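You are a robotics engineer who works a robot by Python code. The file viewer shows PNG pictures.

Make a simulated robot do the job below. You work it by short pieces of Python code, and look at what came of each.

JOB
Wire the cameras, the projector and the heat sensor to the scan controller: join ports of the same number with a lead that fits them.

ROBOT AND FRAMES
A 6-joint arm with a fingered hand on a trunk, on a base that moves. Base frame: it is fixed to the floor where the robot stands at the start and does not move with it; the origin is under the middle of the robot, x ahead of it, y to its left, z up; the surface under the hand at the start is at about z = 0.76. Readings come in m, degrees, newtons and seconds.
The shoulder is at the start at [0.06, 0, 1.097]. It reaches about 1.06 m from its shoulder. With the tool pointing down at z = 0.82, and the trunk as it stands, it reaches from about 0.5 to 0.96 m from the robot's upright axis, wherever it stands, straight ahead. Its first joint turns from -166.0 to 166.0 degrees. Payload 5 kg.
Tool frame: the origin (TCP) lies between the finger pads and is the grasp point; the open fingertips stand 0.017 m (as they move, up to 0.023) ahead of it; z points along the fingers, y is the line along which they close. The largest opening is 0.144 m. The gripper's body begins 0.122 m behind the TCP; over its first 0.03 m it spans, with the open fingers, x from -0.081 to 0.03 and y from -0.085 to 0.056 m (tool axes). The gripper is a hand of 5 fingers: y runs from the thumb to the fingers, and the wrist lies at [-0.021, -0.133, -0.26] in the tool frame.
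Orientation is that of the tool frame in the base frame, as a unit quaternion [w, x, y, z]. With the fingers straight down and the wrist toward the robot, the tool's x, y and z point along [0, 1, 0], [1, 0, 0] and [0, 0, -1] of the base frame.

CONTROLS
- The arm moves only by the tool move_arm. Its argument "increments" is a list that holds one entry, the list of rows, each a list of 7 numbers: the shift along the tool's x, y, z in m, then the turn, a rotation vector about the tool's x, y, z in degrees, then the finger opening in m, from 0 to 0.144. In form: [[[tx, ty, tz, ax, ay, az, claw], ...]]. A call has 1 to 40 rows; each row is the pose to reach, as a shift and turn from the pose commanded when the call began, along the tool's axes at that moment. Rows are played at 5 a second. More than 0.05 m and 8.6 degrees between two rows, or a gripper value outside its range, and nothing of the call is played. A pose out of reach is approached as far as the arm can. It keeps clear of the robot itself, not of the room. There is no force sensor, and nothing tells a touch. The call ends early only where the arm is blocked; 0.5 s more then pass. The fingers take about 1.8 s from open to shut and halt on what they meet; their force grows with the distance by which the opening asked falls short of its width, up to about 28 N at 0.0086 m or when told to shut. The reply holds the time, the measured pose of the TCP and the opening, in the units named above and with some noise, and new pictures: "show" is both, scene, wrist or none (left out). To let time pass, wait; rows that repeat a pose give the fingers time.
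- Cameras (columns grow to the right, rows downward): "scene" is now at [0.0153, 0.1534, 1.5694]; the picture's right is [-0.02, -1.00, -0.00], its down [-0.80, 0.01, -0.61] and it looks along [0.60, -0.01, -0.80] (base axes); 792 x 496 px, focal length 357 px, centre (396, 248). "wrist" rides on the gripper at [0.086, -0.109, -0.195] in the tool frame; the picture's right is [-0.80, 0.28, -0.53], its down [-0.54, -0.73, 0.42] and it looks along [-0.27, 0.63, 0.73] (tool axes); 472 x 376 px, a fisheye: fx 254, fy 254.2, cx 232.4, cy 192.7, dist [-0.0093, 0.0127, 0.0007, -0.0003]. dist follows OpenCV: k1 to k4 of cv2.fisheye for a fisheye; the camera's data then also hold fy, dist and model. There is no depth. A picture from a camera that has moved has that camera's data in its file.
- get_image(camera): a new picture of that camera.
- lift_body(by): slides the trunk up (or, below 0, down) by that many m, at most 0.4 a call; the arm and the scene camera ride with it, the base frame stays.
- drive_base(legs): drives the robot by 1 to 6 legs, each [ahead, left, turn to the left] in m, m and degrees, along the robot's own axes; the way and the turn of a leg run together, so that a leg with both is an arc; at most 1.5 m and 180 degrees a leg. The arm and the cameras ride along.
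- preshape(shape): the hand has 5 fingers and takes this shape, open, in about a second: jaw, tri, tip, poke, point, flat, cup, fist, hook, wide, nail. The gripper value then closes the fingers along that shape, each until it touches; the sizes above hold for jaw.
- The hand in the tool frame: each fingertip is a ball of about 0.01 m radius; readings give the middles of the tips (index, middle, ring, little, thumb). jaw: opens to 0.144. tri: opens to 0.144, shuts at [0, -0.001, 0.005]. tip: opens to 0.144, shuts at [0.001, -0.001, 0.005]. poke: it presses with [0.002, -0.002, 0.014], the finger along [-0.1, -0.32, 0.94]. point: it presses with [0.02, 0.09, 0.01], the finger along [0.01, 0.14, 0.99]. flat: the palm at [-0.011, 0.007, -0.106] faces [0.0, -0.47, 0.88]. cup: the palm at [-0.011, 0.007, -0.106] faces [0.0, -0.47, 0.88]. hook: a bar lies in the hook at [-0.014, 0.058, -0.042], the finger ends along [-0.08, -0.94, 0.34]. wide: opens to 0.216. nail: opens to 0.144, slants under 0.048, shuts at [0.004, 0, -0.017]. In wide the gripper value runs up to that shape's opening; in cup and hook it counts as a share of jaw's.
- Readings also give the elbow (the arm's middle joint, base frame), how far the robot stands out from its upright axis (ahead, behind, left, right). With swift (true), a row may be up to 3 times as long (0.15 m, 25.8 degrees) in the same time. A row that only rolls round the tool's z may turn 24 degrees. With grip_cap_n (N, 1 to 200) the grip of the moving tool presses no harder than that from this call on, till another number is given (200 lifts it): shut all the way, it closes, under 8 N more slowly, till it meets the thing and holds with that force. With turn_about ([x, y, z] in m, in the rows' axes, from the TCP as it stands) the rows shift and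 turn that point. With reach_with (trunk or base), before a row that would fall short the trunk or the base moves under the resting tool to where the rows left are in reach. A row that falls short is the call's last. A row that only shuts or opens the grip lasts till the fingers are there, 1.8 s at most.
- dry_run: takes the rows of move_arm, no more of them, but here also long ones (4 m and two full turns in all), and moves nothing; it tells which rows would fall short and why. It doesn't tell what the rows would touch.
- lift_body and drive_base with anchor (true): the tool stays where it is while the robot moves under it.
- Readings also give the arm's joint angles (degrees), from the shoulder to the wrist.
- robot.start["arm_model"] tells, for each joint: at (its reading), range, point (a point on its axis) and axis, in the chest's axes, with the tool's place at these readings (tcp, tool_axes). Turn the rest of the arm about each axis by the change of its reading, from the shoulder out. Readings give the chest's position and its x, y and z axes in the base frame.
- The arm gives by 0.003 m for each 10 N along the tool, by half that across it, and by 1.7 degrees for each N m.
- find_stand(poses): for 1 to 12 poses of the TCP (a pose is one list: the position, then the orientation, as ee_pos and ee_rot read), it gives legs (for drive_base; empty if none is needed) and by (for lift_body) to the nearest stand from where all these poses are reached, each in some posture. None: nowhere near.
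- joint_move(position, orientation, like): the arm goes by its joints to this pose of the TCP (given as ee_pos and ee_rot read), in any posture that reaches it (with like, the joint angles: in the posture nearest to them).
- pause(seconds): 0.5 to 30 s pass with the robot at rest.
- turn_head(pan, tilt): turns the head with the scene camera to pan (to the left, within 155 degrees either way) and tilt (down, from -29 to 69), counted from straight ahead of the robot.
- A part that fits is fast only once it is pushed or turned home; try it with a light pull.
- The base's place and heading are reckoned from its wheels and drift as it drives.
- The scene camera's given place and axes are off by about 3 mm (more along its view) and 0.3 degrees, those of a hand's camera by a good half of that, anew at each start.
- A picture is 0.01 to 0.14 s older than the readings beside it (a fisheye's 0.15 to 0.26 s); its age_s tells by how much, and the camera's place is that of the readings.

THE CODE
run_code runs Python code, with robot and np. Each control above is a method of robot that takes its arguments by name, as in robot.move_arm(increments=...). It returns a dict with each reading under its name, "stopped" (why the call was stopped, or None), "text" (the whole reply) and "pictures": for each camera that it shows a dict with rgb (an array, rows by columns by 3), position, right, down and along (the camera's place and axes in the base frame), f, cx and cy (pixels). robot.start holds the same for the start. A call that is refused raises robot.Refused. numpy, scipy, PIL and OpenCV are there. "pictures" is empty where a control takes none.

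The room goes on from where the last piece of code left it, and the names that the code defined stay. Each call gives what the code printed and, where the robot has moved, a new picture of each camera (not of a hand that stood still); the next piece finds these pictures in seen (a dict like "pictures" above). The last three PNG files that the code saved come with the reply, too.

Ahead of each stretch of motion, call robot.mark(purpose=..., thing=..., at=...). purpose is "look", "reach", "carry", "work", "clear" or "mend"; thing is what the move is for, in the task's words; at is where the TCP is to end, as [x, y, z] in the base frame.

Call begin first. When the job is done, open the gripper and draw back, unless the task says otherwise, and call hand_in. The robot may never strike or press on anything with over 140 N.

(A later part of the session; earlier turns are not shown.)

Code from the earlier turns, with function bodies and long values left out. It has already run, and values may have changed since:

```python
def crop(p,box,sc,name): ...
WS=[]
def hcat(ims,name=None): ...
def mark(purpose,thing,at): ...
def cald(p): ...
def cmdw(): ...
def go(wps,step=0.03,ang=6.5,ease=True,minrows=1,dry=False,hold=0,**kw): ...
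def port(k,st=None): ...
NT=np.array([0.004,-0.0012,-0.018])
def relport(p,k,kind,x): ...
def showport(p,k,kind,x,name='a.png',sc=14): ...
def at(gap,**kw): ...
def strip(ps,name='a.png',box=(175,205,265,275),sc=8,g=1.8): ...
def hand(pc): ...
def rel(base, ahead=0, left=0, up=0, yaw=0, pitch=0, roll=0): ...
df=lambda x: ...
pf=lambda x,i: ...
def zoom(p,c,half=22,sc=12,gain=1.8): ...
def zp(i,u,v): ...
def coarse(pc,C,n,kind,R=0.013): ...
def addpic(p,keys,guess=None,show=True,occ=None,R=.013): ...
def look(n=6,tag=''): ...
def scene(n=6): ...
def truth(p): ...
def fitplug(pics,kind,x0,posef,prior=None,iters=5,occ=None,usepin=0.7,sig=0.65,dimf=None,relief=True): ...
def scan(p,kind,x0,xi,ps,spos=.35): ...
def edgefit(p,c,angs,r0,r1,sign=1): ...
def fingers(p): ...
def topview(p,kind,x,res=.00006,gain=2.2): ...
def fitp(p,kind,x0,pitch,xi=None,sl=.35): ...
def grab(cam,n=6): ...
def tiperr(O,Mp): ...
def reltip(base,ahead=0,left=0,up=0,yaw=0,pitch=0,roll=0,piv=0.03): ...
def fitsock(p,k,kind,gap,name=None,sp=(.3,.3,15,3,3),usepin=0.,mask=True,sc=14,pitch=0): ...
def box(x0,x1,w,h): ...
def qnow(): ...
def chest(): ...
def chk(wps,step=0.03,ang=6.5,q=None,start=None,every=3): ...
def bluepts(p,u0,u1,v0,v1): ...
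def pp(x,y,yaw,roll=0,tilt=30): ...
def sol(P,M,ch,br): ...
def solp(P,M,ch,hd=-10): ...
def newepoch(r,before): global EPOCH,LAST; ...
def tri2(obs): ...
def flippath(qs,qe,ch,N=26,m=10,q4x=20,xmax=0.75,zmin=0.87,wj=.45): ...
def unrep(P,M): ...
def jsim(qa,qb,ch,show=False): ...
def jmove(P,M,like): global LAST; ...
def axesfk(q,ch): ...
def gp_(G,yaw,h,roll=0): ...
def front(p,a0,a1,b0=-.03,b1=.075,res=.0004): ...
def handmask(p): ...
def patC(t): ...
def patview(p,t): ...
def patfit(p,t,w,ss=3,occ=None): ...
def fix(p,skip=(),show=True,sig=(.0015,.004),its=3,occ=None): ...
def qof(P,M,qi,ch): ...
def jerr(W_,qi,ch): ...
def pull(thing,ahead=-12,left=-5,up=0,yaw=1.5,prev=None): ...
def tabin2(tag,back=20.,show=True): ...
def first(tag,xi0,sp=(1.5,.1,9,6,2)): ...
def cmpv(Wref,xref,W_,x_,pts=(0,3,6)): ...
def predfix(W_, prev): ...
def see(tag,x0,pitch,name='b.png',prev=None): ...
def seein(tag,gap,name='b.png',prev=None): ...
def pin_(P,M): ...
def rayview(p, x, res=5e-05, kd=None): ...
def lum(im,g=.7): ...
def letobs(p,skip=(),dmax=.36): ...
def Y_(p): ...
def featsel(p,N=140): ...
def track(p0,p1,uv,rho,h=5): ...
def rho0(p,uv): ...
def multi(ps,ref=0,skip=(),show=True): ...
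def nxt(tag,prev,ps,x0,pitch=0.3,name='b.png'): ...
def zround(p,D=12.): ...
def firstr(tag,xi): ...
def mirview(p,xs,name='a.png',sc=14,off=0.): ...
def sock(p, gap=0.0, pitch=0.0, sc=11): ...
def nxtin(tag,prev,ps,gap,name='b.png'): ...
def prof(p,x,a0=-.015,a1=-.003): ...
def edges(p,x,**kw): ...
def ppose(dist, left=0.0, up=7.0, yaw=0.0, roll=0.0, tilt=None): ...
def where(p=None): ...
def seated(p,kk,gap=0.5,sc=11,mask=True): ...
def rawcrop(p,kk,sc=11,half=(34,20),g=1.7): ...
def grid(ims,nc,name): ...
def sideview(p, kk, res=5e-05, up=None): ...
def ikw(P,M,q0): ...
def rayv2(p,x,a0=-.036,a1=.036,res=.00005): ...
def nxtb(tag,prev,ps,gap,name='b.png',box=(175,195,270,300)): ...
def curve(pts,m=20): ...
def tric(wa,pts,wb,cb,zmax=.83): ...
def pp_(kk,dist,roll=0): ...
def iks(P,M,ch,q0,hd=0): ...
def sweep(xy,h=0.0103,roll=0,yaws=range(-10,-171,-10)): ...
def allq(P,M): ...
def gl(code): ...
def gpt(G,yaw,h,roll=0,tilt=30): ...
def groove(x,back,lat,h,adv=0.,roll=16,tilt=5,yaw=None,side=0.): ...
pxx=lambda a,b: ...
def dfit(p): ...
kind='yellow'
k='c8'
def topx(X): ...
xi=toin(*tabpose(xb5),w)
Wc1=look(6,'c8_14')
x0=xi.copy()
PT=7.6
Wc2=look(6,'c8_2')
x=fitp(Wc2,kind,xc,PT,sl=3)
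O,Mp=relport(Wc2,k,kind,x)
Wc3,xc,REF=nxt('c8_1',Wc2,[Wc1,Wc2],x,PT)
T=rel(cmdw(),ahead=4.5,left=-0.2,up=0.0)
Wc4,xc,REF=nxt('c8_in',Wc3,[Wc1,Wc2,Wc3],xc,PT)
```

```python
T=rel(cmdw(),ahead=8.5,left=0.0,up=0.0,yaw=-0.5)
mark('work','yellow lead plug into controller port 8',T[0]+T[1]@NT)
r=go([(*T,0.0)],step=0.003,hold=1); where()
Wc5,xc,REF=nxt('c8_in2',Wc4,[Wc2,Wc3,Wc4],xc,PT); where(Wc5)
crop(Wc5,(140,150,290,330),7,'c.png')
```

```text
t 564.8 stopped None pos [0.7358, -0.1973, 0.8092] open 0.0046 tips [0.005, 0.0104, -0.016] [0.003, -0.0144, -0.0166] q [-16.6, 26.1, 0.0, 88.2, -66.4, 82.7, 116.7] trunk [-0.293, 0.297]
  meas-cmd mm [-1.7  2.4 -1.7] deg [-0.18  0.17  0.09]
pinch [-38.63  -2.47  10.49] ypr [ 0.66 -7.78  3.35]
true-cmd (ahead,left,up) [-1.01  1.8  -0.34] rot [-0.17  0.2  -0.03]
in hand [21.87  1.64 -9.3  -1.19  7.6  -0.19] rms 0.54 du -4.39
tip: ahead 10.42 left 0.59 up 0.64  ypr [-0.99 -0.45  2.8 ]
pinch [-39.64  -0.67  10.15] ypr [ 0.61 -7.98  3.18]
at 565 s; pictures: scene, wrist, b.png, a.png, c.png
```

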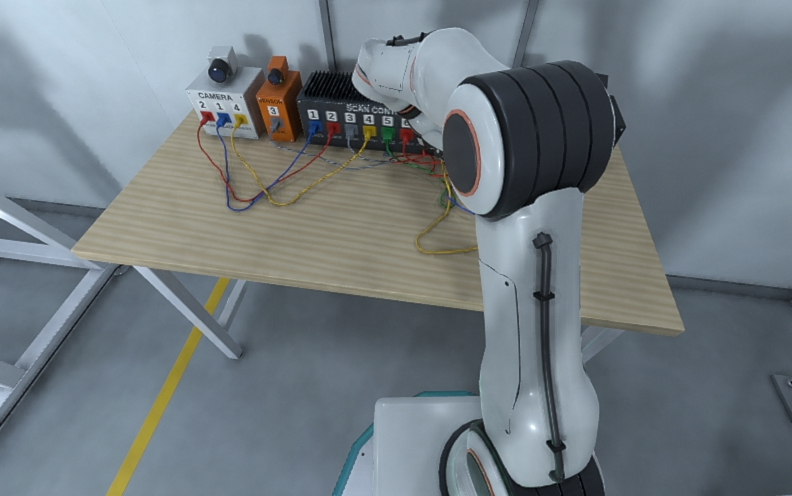

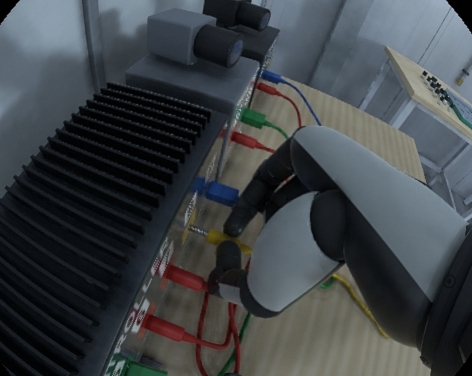

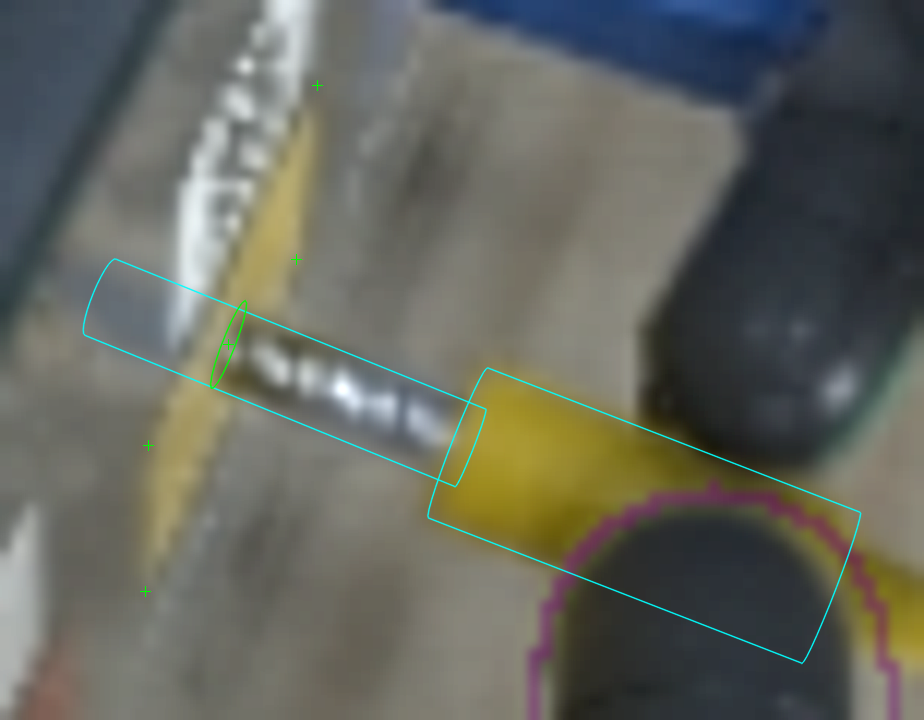

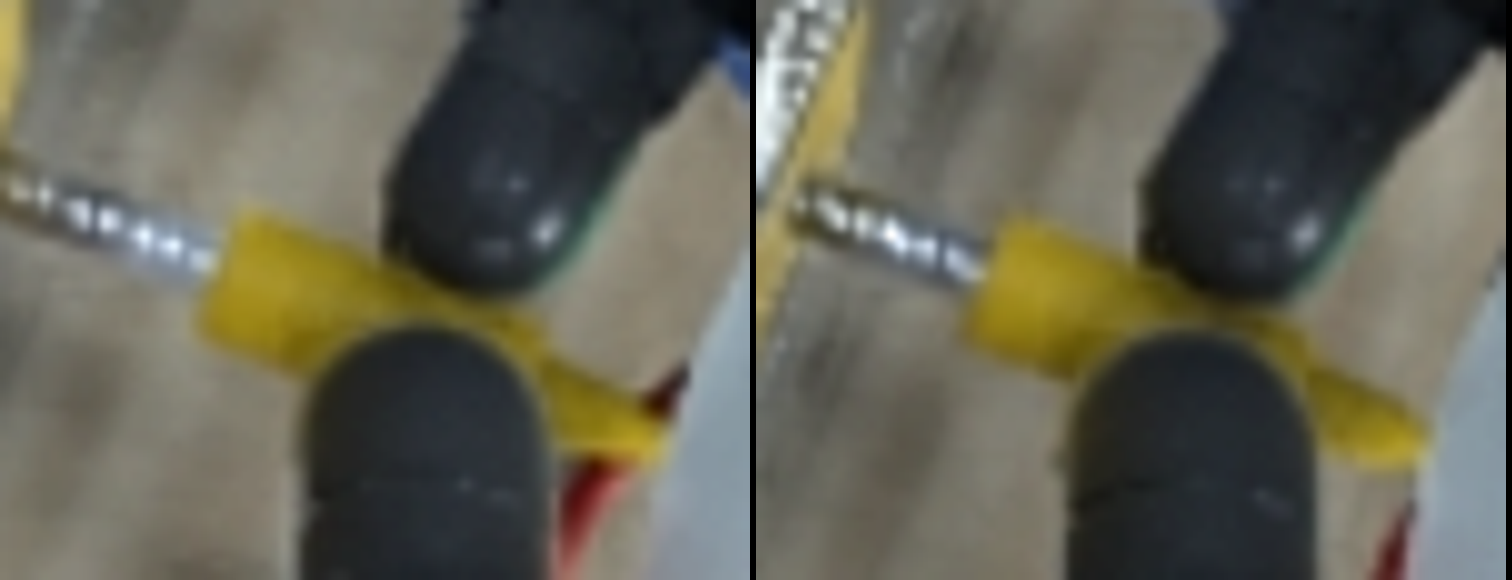

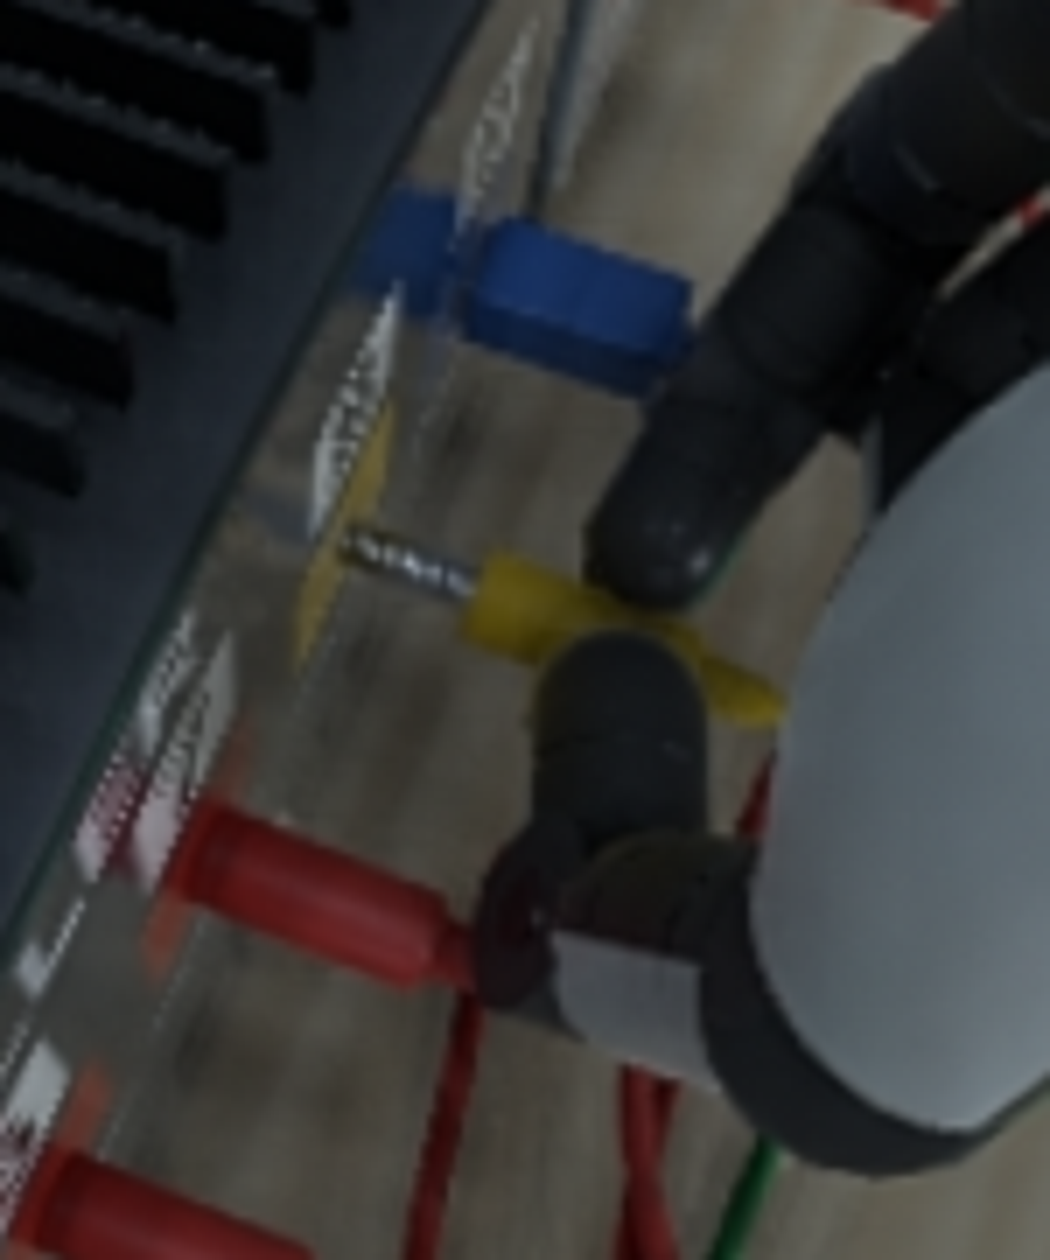

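```python
b=cmdw(); T0=rel(b,ahead=-0.5,up=-0.8)
T=ppose(60.0,left=-2.4,up=8.4,yaw=0.3,roll=3,tilt=27)
mark('reach','yellow lead plug in controller port 8: strain relief',T[0]+T[1]@NT)
r=go([(*T0,0.0095)],grip_cap_n=200)
r=go([(*T,0.0095)],step=0.008,hold=1); where()
Wc6=look(6,'c8_back'); Wc6['dp']=np.zeros(6); predfix(Wc6,Wc4); multi([Wc1,Wc2,Wc6],ref=1,skip=['P'+k]); where(Wc6)
xs,im=sock(Wc6,19.0); hcat([np.array(strip([Wc5,Wc6],None,box=(160,195,270,300),sc=5)),im],'b.png')
```

```text
t 565.6 stopped None pos [0.7365, -0.1971, 0.8095] open 0.0078 tips [0.0049, 0.0129, -0.0163] [0.0027, -0.0172, -0.0173] q [-16.7, 26.1, 0.0, 88.3, -66.4, 82.7, 116.8] trunk [-0.293, 0.297]
  meas-cmd mm [-0.5  2.5 -0.6] deg [-0.2   0.16  0.2 ]
t 567.3 stopped None pos [0.7182, -0.1943, 0.8085] open 0.0089 tips [0.0042, 0.0141, -0.0153] [0.0027, -0.0172, -0.0173] q [-18.5, 21.5, 0.0, 96.8, -68.9, 77.7, 126.8] trunk [-0.293, 0.297]
  meas-cmd mm [ 0.3  1.9 -0.6] deg [0.04 0.07 0.25]
pinch [-60.   -2.4   8.4] ypr [ 0.46 -3.    3.  ]
used [140, 135] med|e| 0.50 letter med 0.41 [9, 8, 9]
c8_14 sd [0.03 0.02 0.07] true-cmd (ahead,left,up) [-0.19  1.4  -0.23] rot [-0.21 -0.01 -0.02]
c8_2 sd [0.03 0.03 0.06] true-cmd (ahead,left,up) [-0.61  1.21 -1.2 ] rot [-0.16 -0.01 -0.05]
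c8_back sd [0.03 0.03 0.06] true-cmd (ahead,left,up) [-1.03  1.89 -0.48] rot [0.03 0.15 0.19]
pinch [-61.03  -0.51   7.92] ypr [ 0.65 -3.15  3.03]
socket: gap,left,up,ypr [19.03 -0.06  0.   -0.24  0.05  0.  ] | in hand [42.4  0.3 -8.  -0.7  3.2 -3. ] du -6.4
at 567 s; pictures: scene, wrist, b.png
```

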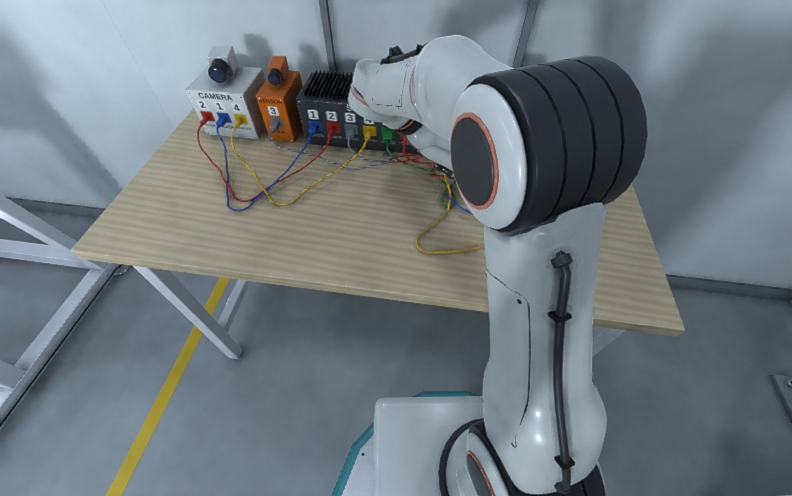

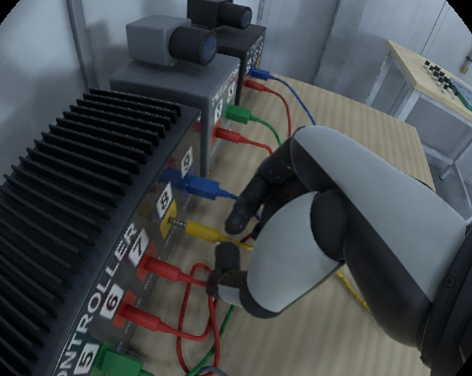

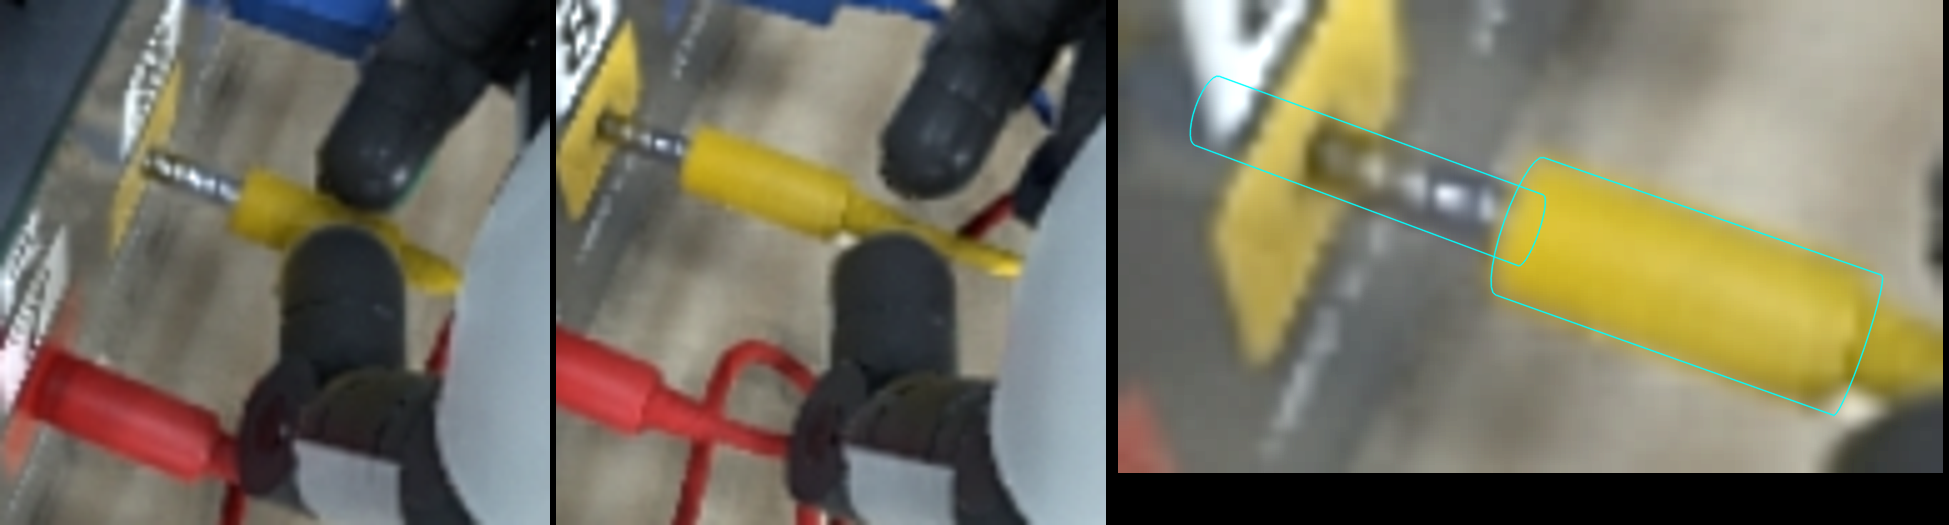

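```python
b=cmdw(); T0=rel(b,left=-0.5,up=-0.2)
mark('work','yellow lead plug into controller port 8',(rel(b,ahead=21)[0]+b[1]@NT))
r=go([(*T0,0.0)],grip_cap_n=13)
T=rel(T0,ahead=11)
r=go([(*T,0.0)],step=0.003,hold=1); where()
Wc7=look(6,'c8_p1'); Wc7['dp']=np.zeros(6); predfix(Wc7,Wc6); multi([Wc2,Wc6,Wc7],ref=1,skip=['P'+k],show=False); truth(Wc7); where(Wc7)
xs,im=sock(Wc7,10.0); hcat([np.array(strip([Wc6,Wc7],None,box=(160,195,270,300),sc=5)),im],'b.png')
```

```text
t 568.3 stopped None pos [0.7169, -0.1942, 0.808] open 0.0 tips [0.0048, 0.0087, -0.0151] [0.0035, -0.0117, -0.018] q [-18.4, 21.4, 0.0, 96.9, -68.8, 77.6, 126.8] trunk [-0.293, 0.297]
  meas-cmd mm [-0.9  2.5 -0.9] deg [0.04 0.07 0.25]
t 570.0 stopped None pos [0.7245, -0.1964, 0.8094] open 0.0 tips [0.0048, 0.0087, -0.0151] [0.0013, -0.011, -0.0161] q [-18.0, 22.5, 0.0, 95.2, -68.8, 78.0, 126.0] trunk [-0.293, 0.297]
  meas-cmd mm [-4.2  2.3  0.5] deg [0.09 0.07 0.03]
pinch [-49.   -2.9   8.2] ypr [ 0.46 -3.    3.  ]
true-cmd (ahead,left,up) [-4.76  1.08  0.87] rot [ 0.05  0.13 -0.13]
pinch [-53.76  -1.82   9.07] ypr [ 0.33 -3.13  3.05]
socket: gap,left,up,ypr [13.09  0.02 -0.01  0.29  0.02  0.01] | in hand [41.2  1.1 -9.2  0.1  3.1 -3. ] du -0.7
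at 570 s; pictures: scene, wrist, b.png
```

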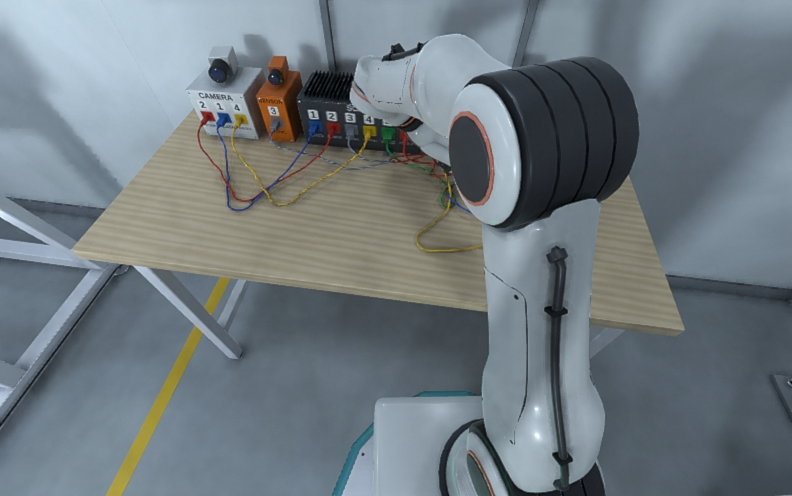

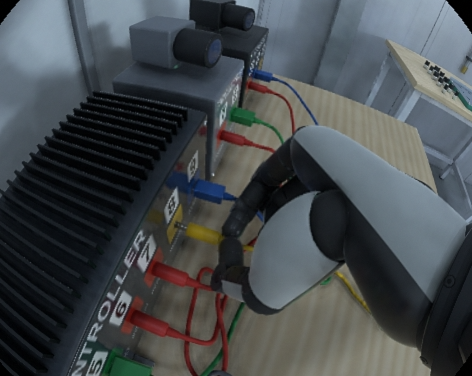

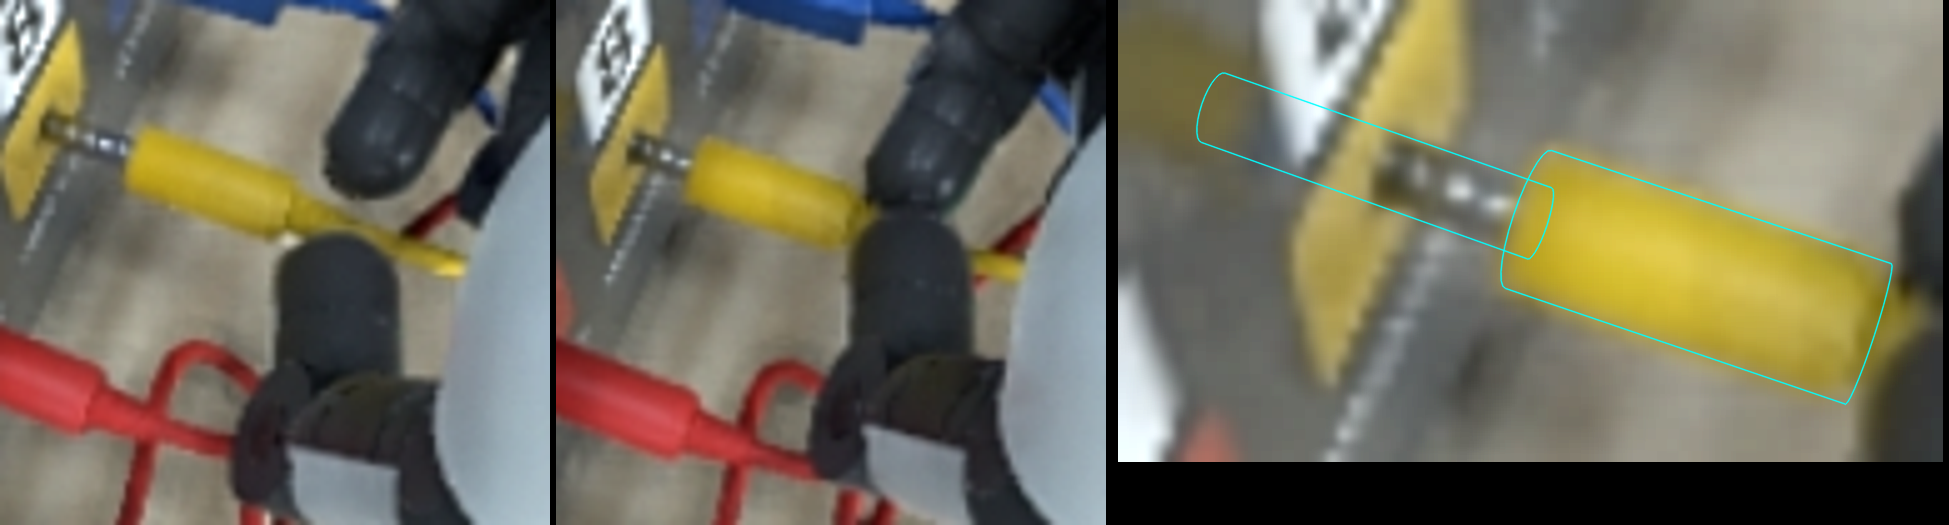

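```python
T=rel(cmdw(),ahead=8,up=-1.2,left=0.3)
r=go([(*T,0.0)],step=0.003,hold=1); where()
Wc8=look(6,'c8_p2'); Wc8['dp']=np.zeros(6); predfix(Wc8,Wc7); multi([Wc6,Wc7,Wc8],ref=1,skip=['P'+k],show=False); truth(Wc8); where(Wc8)
xs,im=sock(Wc8,6.0); hcat([np.array(strip([Wc7,Wc8],None,box=(160,195,270,300),sc=5)),im],'b.png')
```

```text
t 571.3 stopped None pos [0.7248, -0.1969, 0.8093] open 0.0 tips [0.0048, 0.0087, -0.0151] [0.0008, -0.0106, -0.017] q [-17.9, 23.1, 0.0, 94.6, -68.7, 78.3, 126.0] trunk [-0.293, 0.297]
  meas-cmd mm [-11.8   2.9   1.6] deg [ 0.15  0.07 -0.2 ]
pinch [-41.   -2.6   7. ] ypr [ 0.46 -3.    3.  ]
true-cmd (ahead,left,up) [-9.59  1.42  1.81] rot [ 0.21  0.34 -0.53]
pinch [-50.59  -1.18   8.81] ypr [-0.06 -3.33  3.22]
socket: gap,left,up,ypr [ 7.08  0.11 -0.01 -0.34 -0.07  0.02] | in hand [44.   1.1 -8.9 -0.1  3.3 -3.2] du 0.2
at 571 s; pictures: scene, wrist, b.png
```

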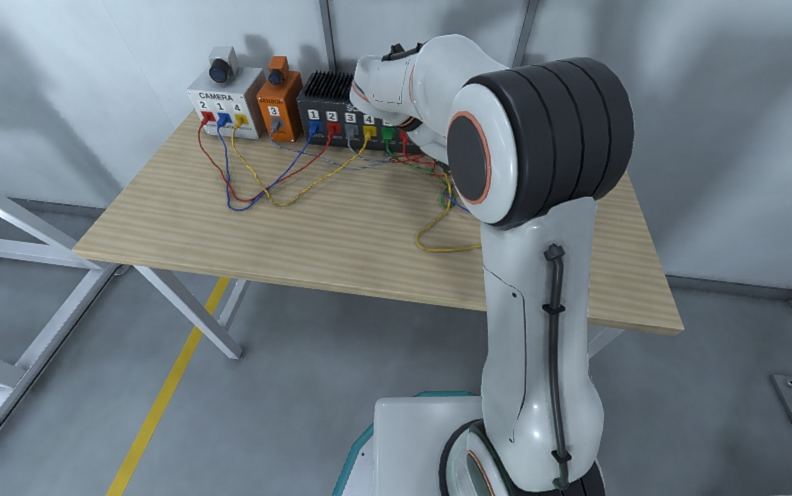

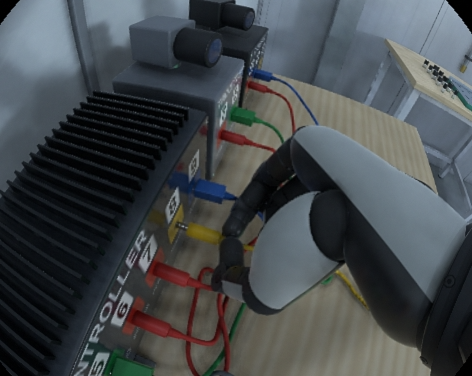

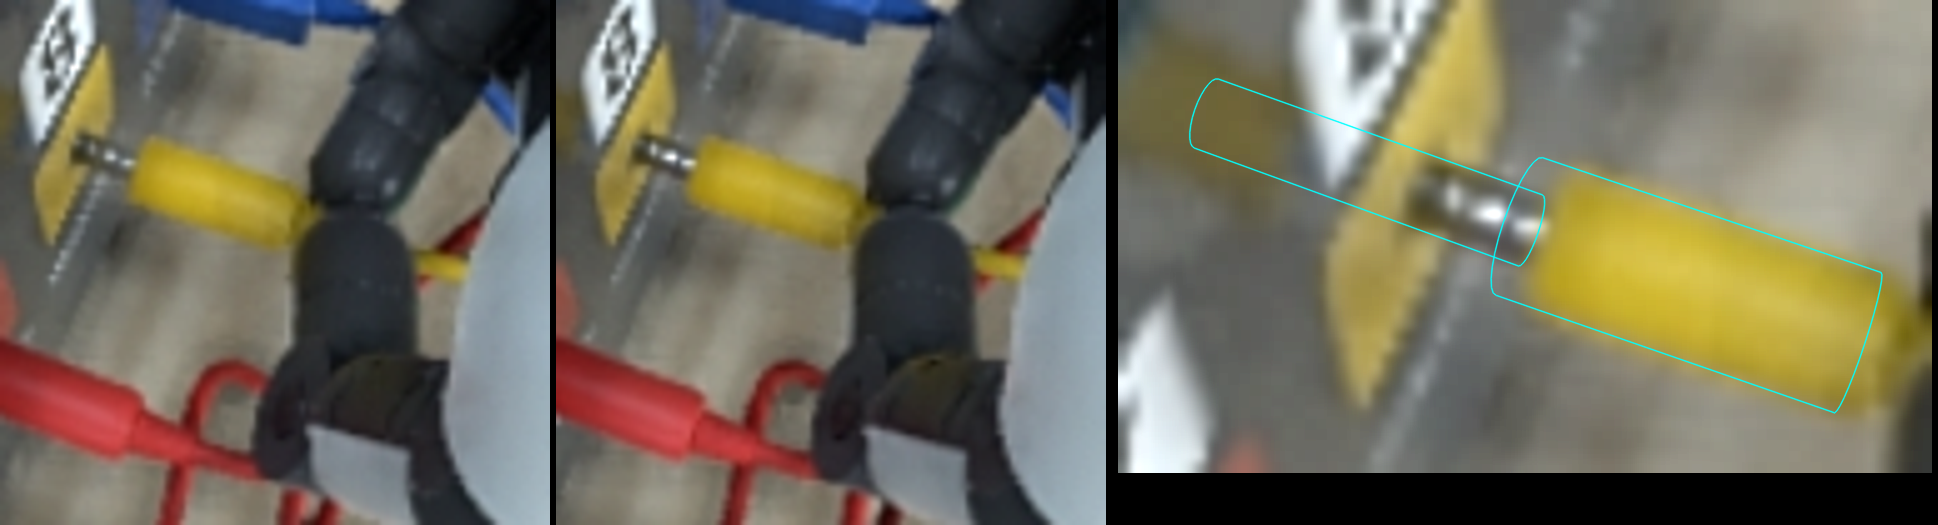

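```python
T=rel(cmdw(),ahead=-11.0,up=1.5,left=-0.3)
mark('mend','yellow lead plug in controller port 8',T[0]+T[1]@NT)
r=go([(*T,0.0)],step=0.006,hold=1); where()
Wc9=look(6,'c8_ease'); Wc9['dp']=Wc7['dp'].copy(); Wc8['dp']=np.zeros(6); fix(Wc8); multi([Wc6,Wc7,Wc8,Wc9],ref=1,skip=['P'+k]); 
for p in (Wc6,Wc7,Wc8,Wc9): where(p); xs,im=sock(p,13.0 if p is not Wc6 else 19)
tags=[p['tag'] for p in WS]; i0=tags.index('c4up'); print(tags[i0-22:i0+3])
```

```text
t 572.0 stopped None pos [0.7239, -0.1957, 0.8106] open 0.0 tips [0.0048, 0.0087, -0.0151] [0.0019, -0.011, -0.0171] q [-18.0, 22.3, 0.0, 95.5, -68.8, 77.8, 126.3] trunk [-0.293, 0.297]
  meas-cmd mm [-1.8  2.5  1.4] deg [ 0.06 -0.04  0.14]
pinch [-52.   -2.9   8.5] ypr [ 0.46 -3.    3.  ]
fix c8_p2 10 dp [-1.19  0.16 -0.24] [-0.13  0.15  0.08] pinch sd [0.04 0.03 0.08] px rms 0.02 [('Pc8', [0.1, -0.6], np.float64(0.57))]
used [137, 139, 140] med|e| 0.38 letter med 0.39 [8, 7, 9, 9]
c8_back sd [0.03 0.02 0.05] true-cmd (ahead,left,up) [-1.05  1.92 -0.44] rot [0.05 0.15 0.2 ]
c8_p1 sd [0.02 0.02 0.05] true-cmd (ahead,left,up) [-4.88  1.17  0.91] rot [ 0.07  0.14 -0.15]
c8_p2 sd [0.03 0.02 0.05] true-cmd (ahead,left,up) [-11.87   1.15   1.45] rot [ 0.09  0.17 -0.42]
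c8_ease sd [0.02 0.02 0.05] true-cmd (ahead,left,up) [-1.22  1.26  0.63] rot [ 0.1  -0.08 -0.12]
pinch [-61.05  -0.48   7.96] ypr [ 0.66 -3.14  3.06]
socket: gap,left,up,ypr [19.05 -0.06 -0.   -0.25  0.05  0.  ] | in hand [42.5  0.3 -8.  -0.7  3.2 -3. ] du -6.4
pinch [-53.88  -1.73   9.11] ypr [ 0.31 -3.13  3.08]
socket: gap,left,up,ypr [13.2   0.04 -0.02  0.21  0.02  0.01] | in hand [41.2  1.1 -9.2  0.1  3.1 -3.1] du -0.7
pinch [-52.87  -1.45   8.45] ypr [ 0.04 -3.17  3.1 ]
socket: gap,left,up,ypr [12.7   0.04 -0.02 -0.21  0.01  0.01] | in hand [40.6  1.2 -8.6 -0.1  3.2 -3.1] du 0.2
pinch [-53.22  -1.64   9.13] ypr [ 0.34 -2.92  3.1 ]
socket: gap,left,up,ypr [12.54  0.    0.    0.14  0.    0.02] | in hand [41.2  1.  -9.2 -0.   2.9 -3.1] du -0.6
['Wu2', 'Wu3', 'Wu4', 'Wu5', 'Wu6', 'Wu7', 'Wv1', 'Wv2', 'Wv3', 'Wv4', 'Wv5', 'Wv6', 'Ww1', 'Ww2', 'Wx1', 'Wx2', 'Wx3', 'Wx4', 'Wx5', 'Wx6', 'Wx7', 'Wx8', 'c4up', 'e4a', 'r2b_hov']
at 572 s; pictures: scene, wrist
```

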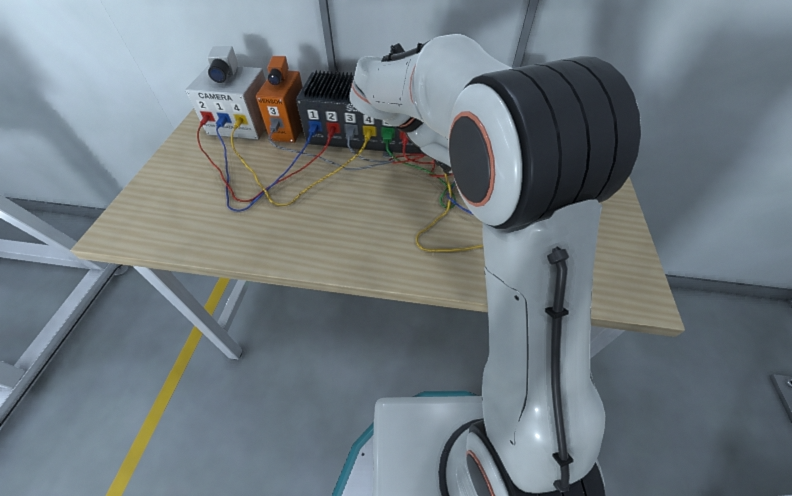

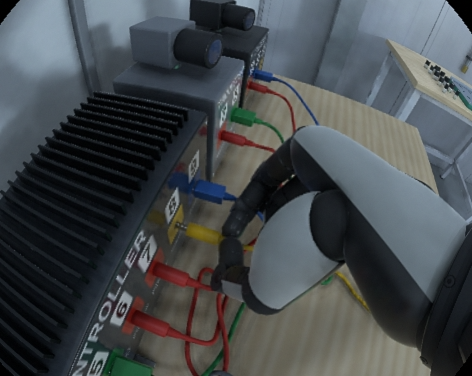

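```python
k='c4'
for t in ['Ww1','Ww2','Wx1','Wx2','Wx3','Wx4','Wx5','Wx6','Wx7','Wx8']:
    p=[q_ for q_ in WS if q_['tag']==t][-1]; print(t,p['ep'],p['tips'][[0,4]].tolist()); truth(p); where(p)
k='c8'
ps=[[q_ for q_ in WS if q_['tag']==t][-1] for t in ['Wx3','Wx4','Wx5','Wx6','Wx7','Wx8']]
grid([np.array(strip([p],None,box=(165,200,265,275),sc=6)) for p in ps]+[np.array(strip([p],None,box=(165,200,265,275),sc=6)) for p in (Wc6,Wc7,Wc9)],3,'a.png')
```

```text
Ww1 3 [[0.0037, 0.0181, -0.0159], [0.0031, -0.0195, -0.0186]]
true-cmd (ahead,left,up) [0.32 0.54 1.9 ] rot [ 0.16 -0.13  0.03]
pinch [-207.35   60.28  -10.89] ypr [-62.1   -0.09   3.19]
Ww2 3 [[0.0058, 0.0125, -0.0169], [0.0034, -0.0138, -0.0175]]
true-cmd (ahead,left,up) [ 0.32 -0.83  2.65] rot [ 0.21  0.19 -0.03]
pinch [-193.96   38.29  -45.85] ypr [-66.85  -0.27   3.91]
Wx1 3 [[0.0054, 0.0132, -0.0159], [0.0034, -0.0138, -0.0175]]
true-cmd (ahead,left,up) [ 0.35 -0.51  0.94] rot [-0.09  0.25 -0.13]
pinch [-64.77  -1.7   10.49] ypr [ 0.97 -2.2   2.96]
Wx2 3 [[0.0054, 0.0132, -0.0159], [0.0034, -0.0138, -0.0175]]
true-cmd (ahead,left,up) [ 0.28 -0.67  0.98] rot [ 0.12  0.11 -0.05]
pinch [-55.46  -0.92   8.15] ypr [-0.42 -0.59  3.08]
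Wx3 3 [[0.0054, 0.0132, -0.0159], [0.0034, -0.0138, -0.0175]]
true-cmd (ahead,left,up) [-0.16 -0.21  0.99] rot [ 0.19  0.12 -0.09]
pinch [-47.9    0.04   8.15] ypr [-0.45 -0.6   3.15]
Wx4 3 [[0.0047, 0.0117, -0.0167], [0.0016, -0.0144, -0.0176]]
true-cmd (ahead,left,up) [-2.65 -0.67  1.37] rot [ 0.12  0.02 -0.34]
pinch [-39.89  -0.12   8.53] ypr [-0.7  -0.49  3.08]
Wx5 3 [[0.0035, 0.018, -0.0148], [0.0027, -0.0177, -0.017]]
true-cmd (ahead,left,up) [ 1.06 -0.3  -0.45] rot [ 0.04  0.03 -0.2 ]
pinch [-56.41   0.14   6.35] ypr [-0.21 -0.03  3.04]
Wx6 3 [[0.0056, 0.0091, -0.0136], [0.0031, -0.0114, -0.0181]]
true-cmd (ahead,left,up) [-3.99 -1.25  0.92] rot [ 0.3   0.19 -0.19]
pinch [-41.46  -0.1    8.13] ypr [-0.79 -0.19  3.3 ]
Wx7 3 [[0.0054, 0.0088, -0.0165], [0.0031, -0.0114, -0.0181]]
true-cmd (ahead,left,up) [-6.4  -2.06  0.7 ] rot [ 0.3   0.17 -0.06]
pinch [-41.38  -0.21   7.91] ypr [-0.96 -0.18  3.3 ]
Wx8 3 [[0.005, 0.009, -0.0149], [0.004, -0.012, -0.0174]]
true-cmd (ahead,left,up) [ 3.06 -0.43  1.06] rot [ 0.15  0.03 -0.13]
pinch [-42.42   0.01   8.46] ypr [-0.13 -0.03  3.15]
at 572 s; pictures: a.png
```

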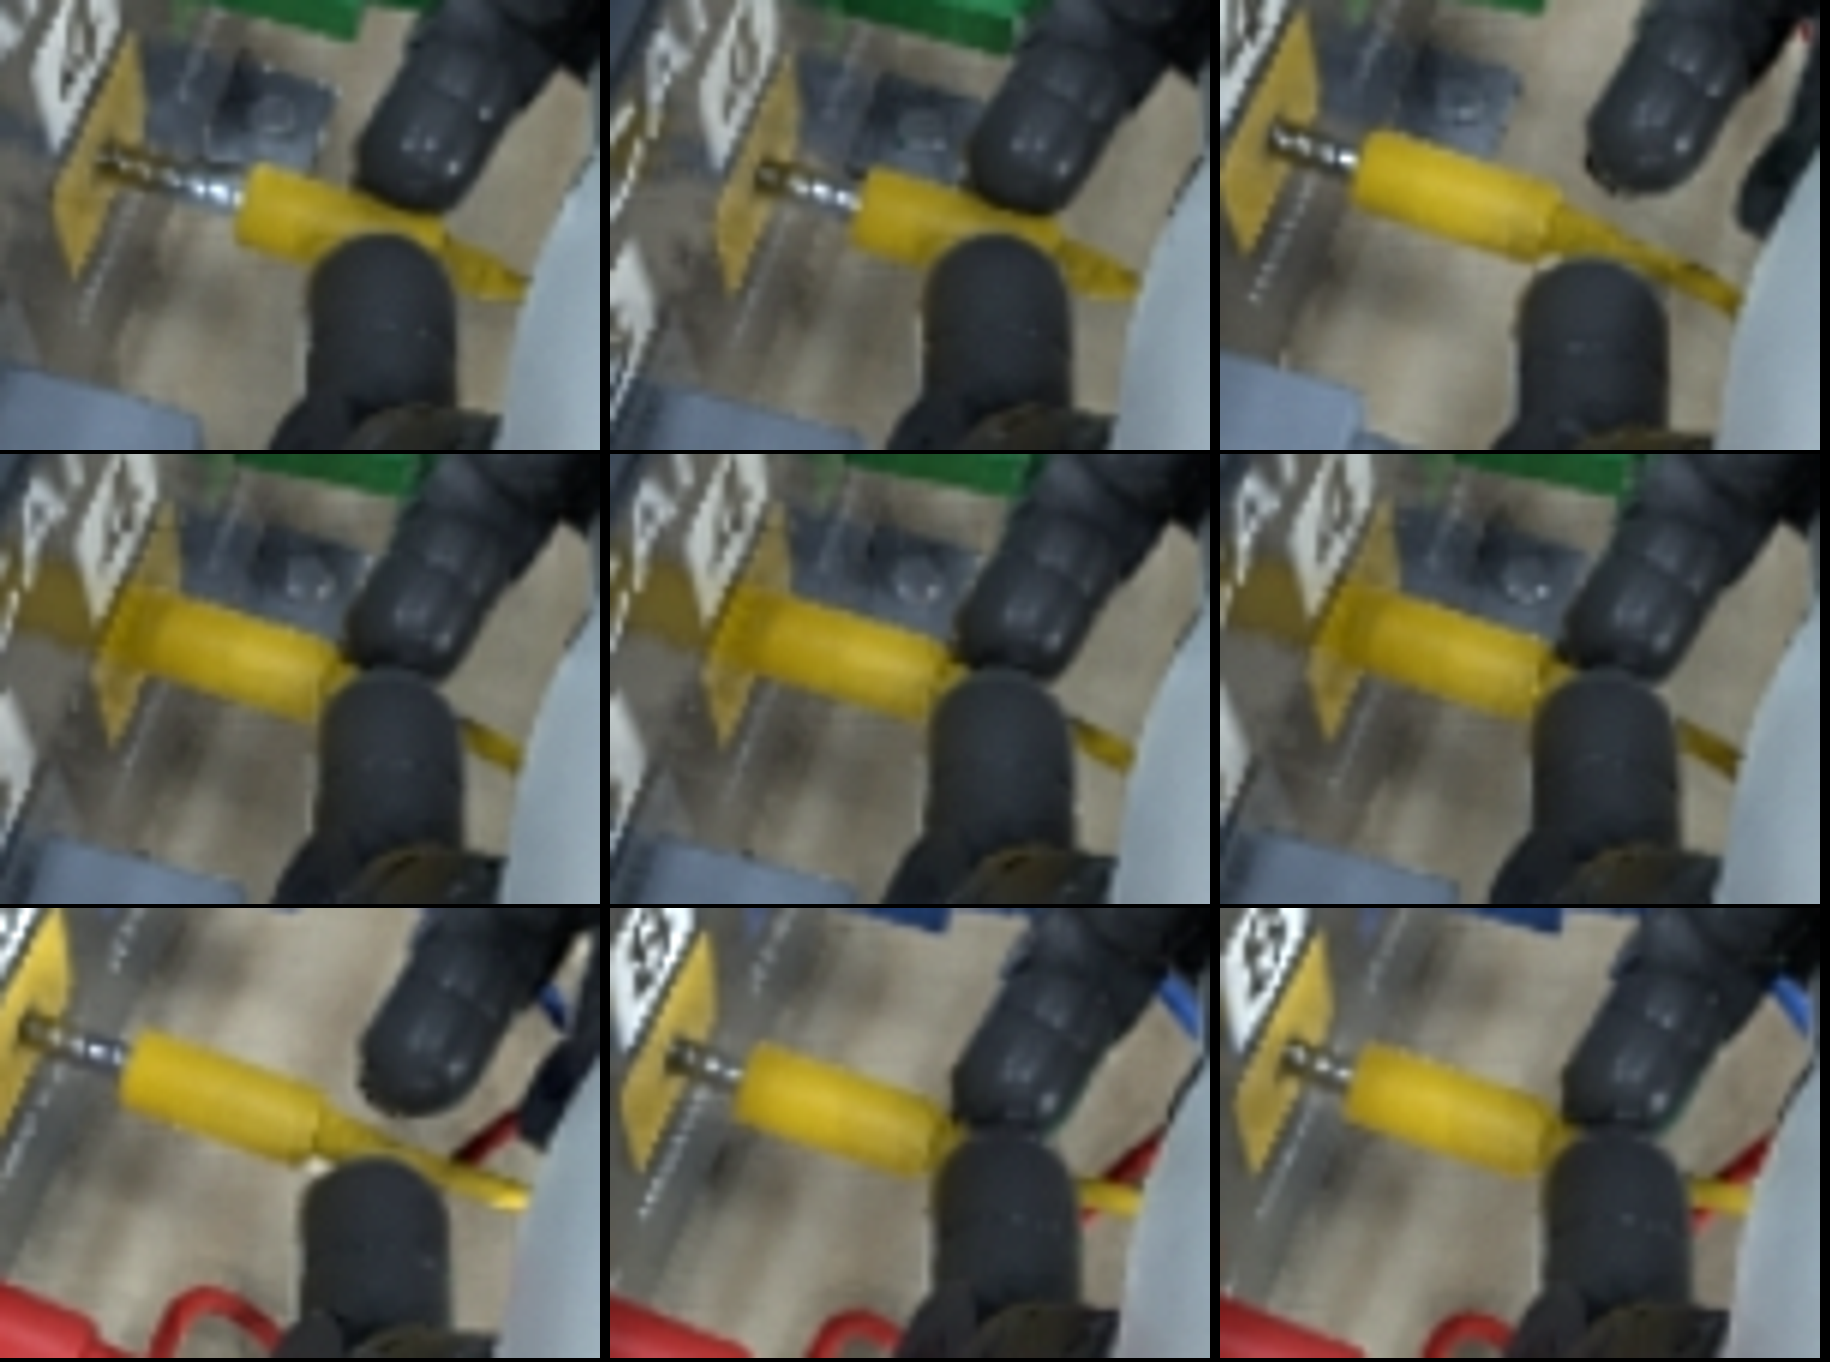

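```python
b=cmdw(); T1=rel(b,ahead=-0.5,up=2.7,left=0.8); T=rel(b,ahead=4.0,up=2.4,left=0.9)
mark('work','yellow lead plug into controller port 8',T[0]+T[1]@NT)
r=go([(*T1,0.0),(*T,0.0)],step=0.003,hold=1); where()
Wc10=look(6,'c8_p3'); Wc10['dp']=np.zeros(6); fix(Wc10); multi([Wc6,Wc7,Wc9,Wc10],ref=2,skip=['P'+k],show=False); truth(Wc10); where(Wc10)
xs,im=sock(Wc10,11.0); hcat([np.array(strip([Wc9,Wc10],None,box=(160,195,270,300),sc=5)),im],'b.png')
```

```text
t 573.3 stopped None pos [0.7254, -0.1954, 0.8098] open 0.0 tips [0.0048, 0.0087, -0.0151] [0.001, -0.0105, -0.0168] q [-18.0, 22.8, 0.0, 94.7, -68.7, 78.3, 125.6] trunk [-0.293, 0.297]
  meas-cmd mm [-4.4  2.6 -1.8] deg [0.1  0.18 0.03]
pinch [-48.   -2.   10.9] ypr [ 0.46 -3.    3.  ]
fix c8_p3 8 dp [-0.17 -0.22  0.08] [0.09 0.13 0.09] pinch sd [0.04 0.04 0.09] px rms 0.02 []
true-cmd (ahead,left,up) [-4.56  1.   -1.01] rot [ 0.05  0.25 -0.12]
pinch [-52.56  -1.     9.89] ypr [ 0.34 -3.24  3.06]
socket: gap,left,up,ypr [11.83 -0.01  0.02 -0.27 -0.03  0.01] | in hand [41.3  0.7 -9.9 -0.4  3.2 -3. ] du -0.5
at 573 s; pictures: scene, wrist, b.png
```

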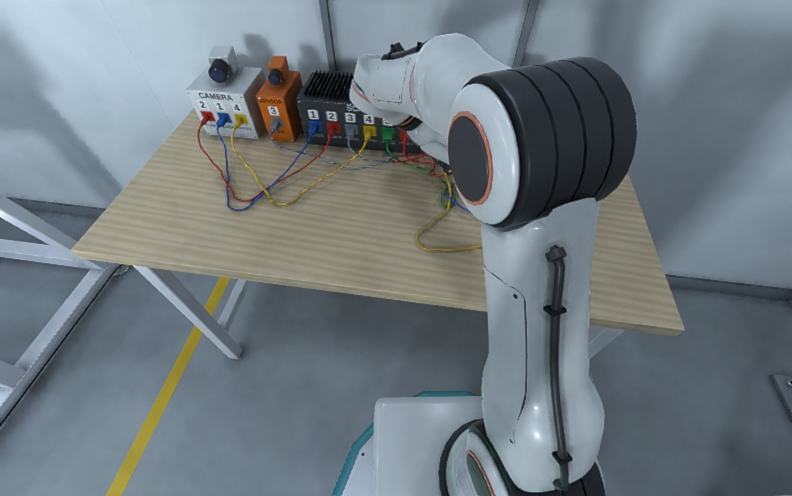

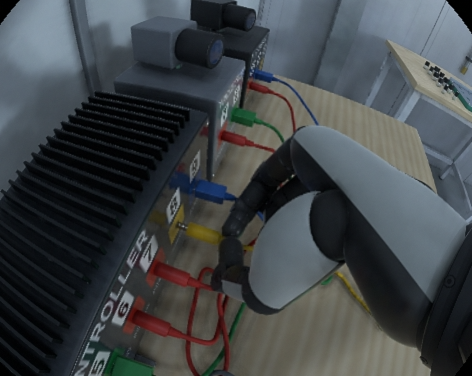

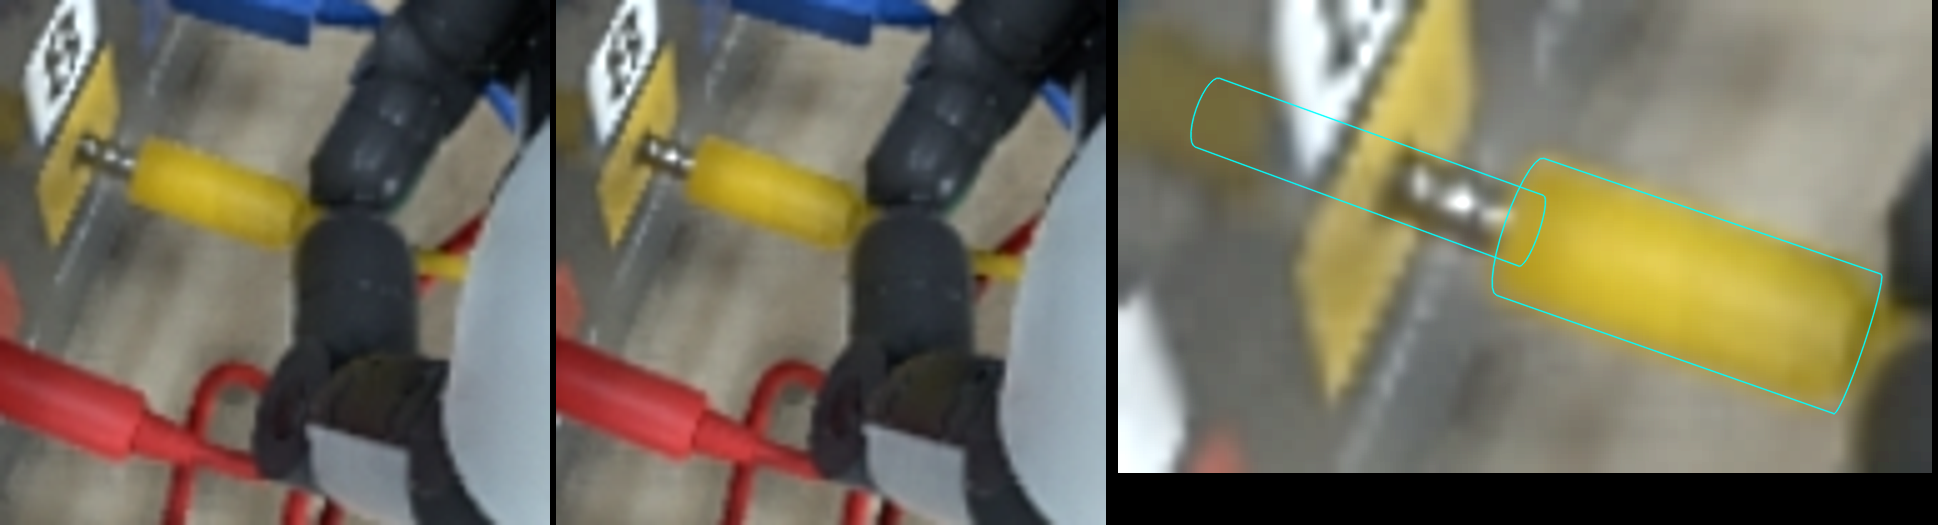

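```python
T=rel(cmdw(),ahead=4.0,up=0.2,left=0.2)
r=go([(*T,0.0)],step=0.002,hold=1); where()
Wc11=look(6,'c8_p4'); Wc11['dp']=np.zeros(6); fix(Wc11); multi([Wc6,Wc9,Wc10,Wc11],ref=2,skip=['P'+k],show=False); truth(Wc11); where(Wc11)
P_,M_=hand(cald(Wc11)); g0=(port(k)[0]-P_-M_@NT)@port(k)[1]*1e3-40.8
xs,im=sock(Wc11,g0); hcat([np.array(strip([Wc10,Wc11],None,box=(160,195,270,300),sc=5)),im],'b.png')
```

```text
t 574.6 stopped None pos [0.7287, -0.1967, 0.8104] open 0.0 tips [0.0048, 0.0087, -0.0151] [0.001, -0.0105, -0.0168] q [-17.8, 23.2, 0.0, 94.1, -68.7, 78.4, 125.3] trunk [-0.293, 0.297]
  meas-cmd mm [-5.1  1.8 -1.4] deg [0.1  0.18 0.03]
pinch [-44.   -1.8  11.1] ypr [ 0.46 -3.    3.  ]
fix c8_p4 9 dp [-0.5   0.13 -0.27] [0.02 0.15 0.04] pinch sd [0.04 0.03 0.08] px rms 0.01 []
true-cmd (ahead,left,up) [-5.    0.59 -0.87] rot [ 0.08  0.2  -0.12]
pinch [-49.    -1.21  10.23] ypr [ 0.34 -3.2   3.09]
socket: gap,left,up,ypr [ 8.33 -0.    0.02  0.22 -0.05  0.01] | in hand [ 41.2   0.5 -10.2   0.    3.2  -3.1] du -0.3
at 575 s; pictures: scene, wrist, b.png
```

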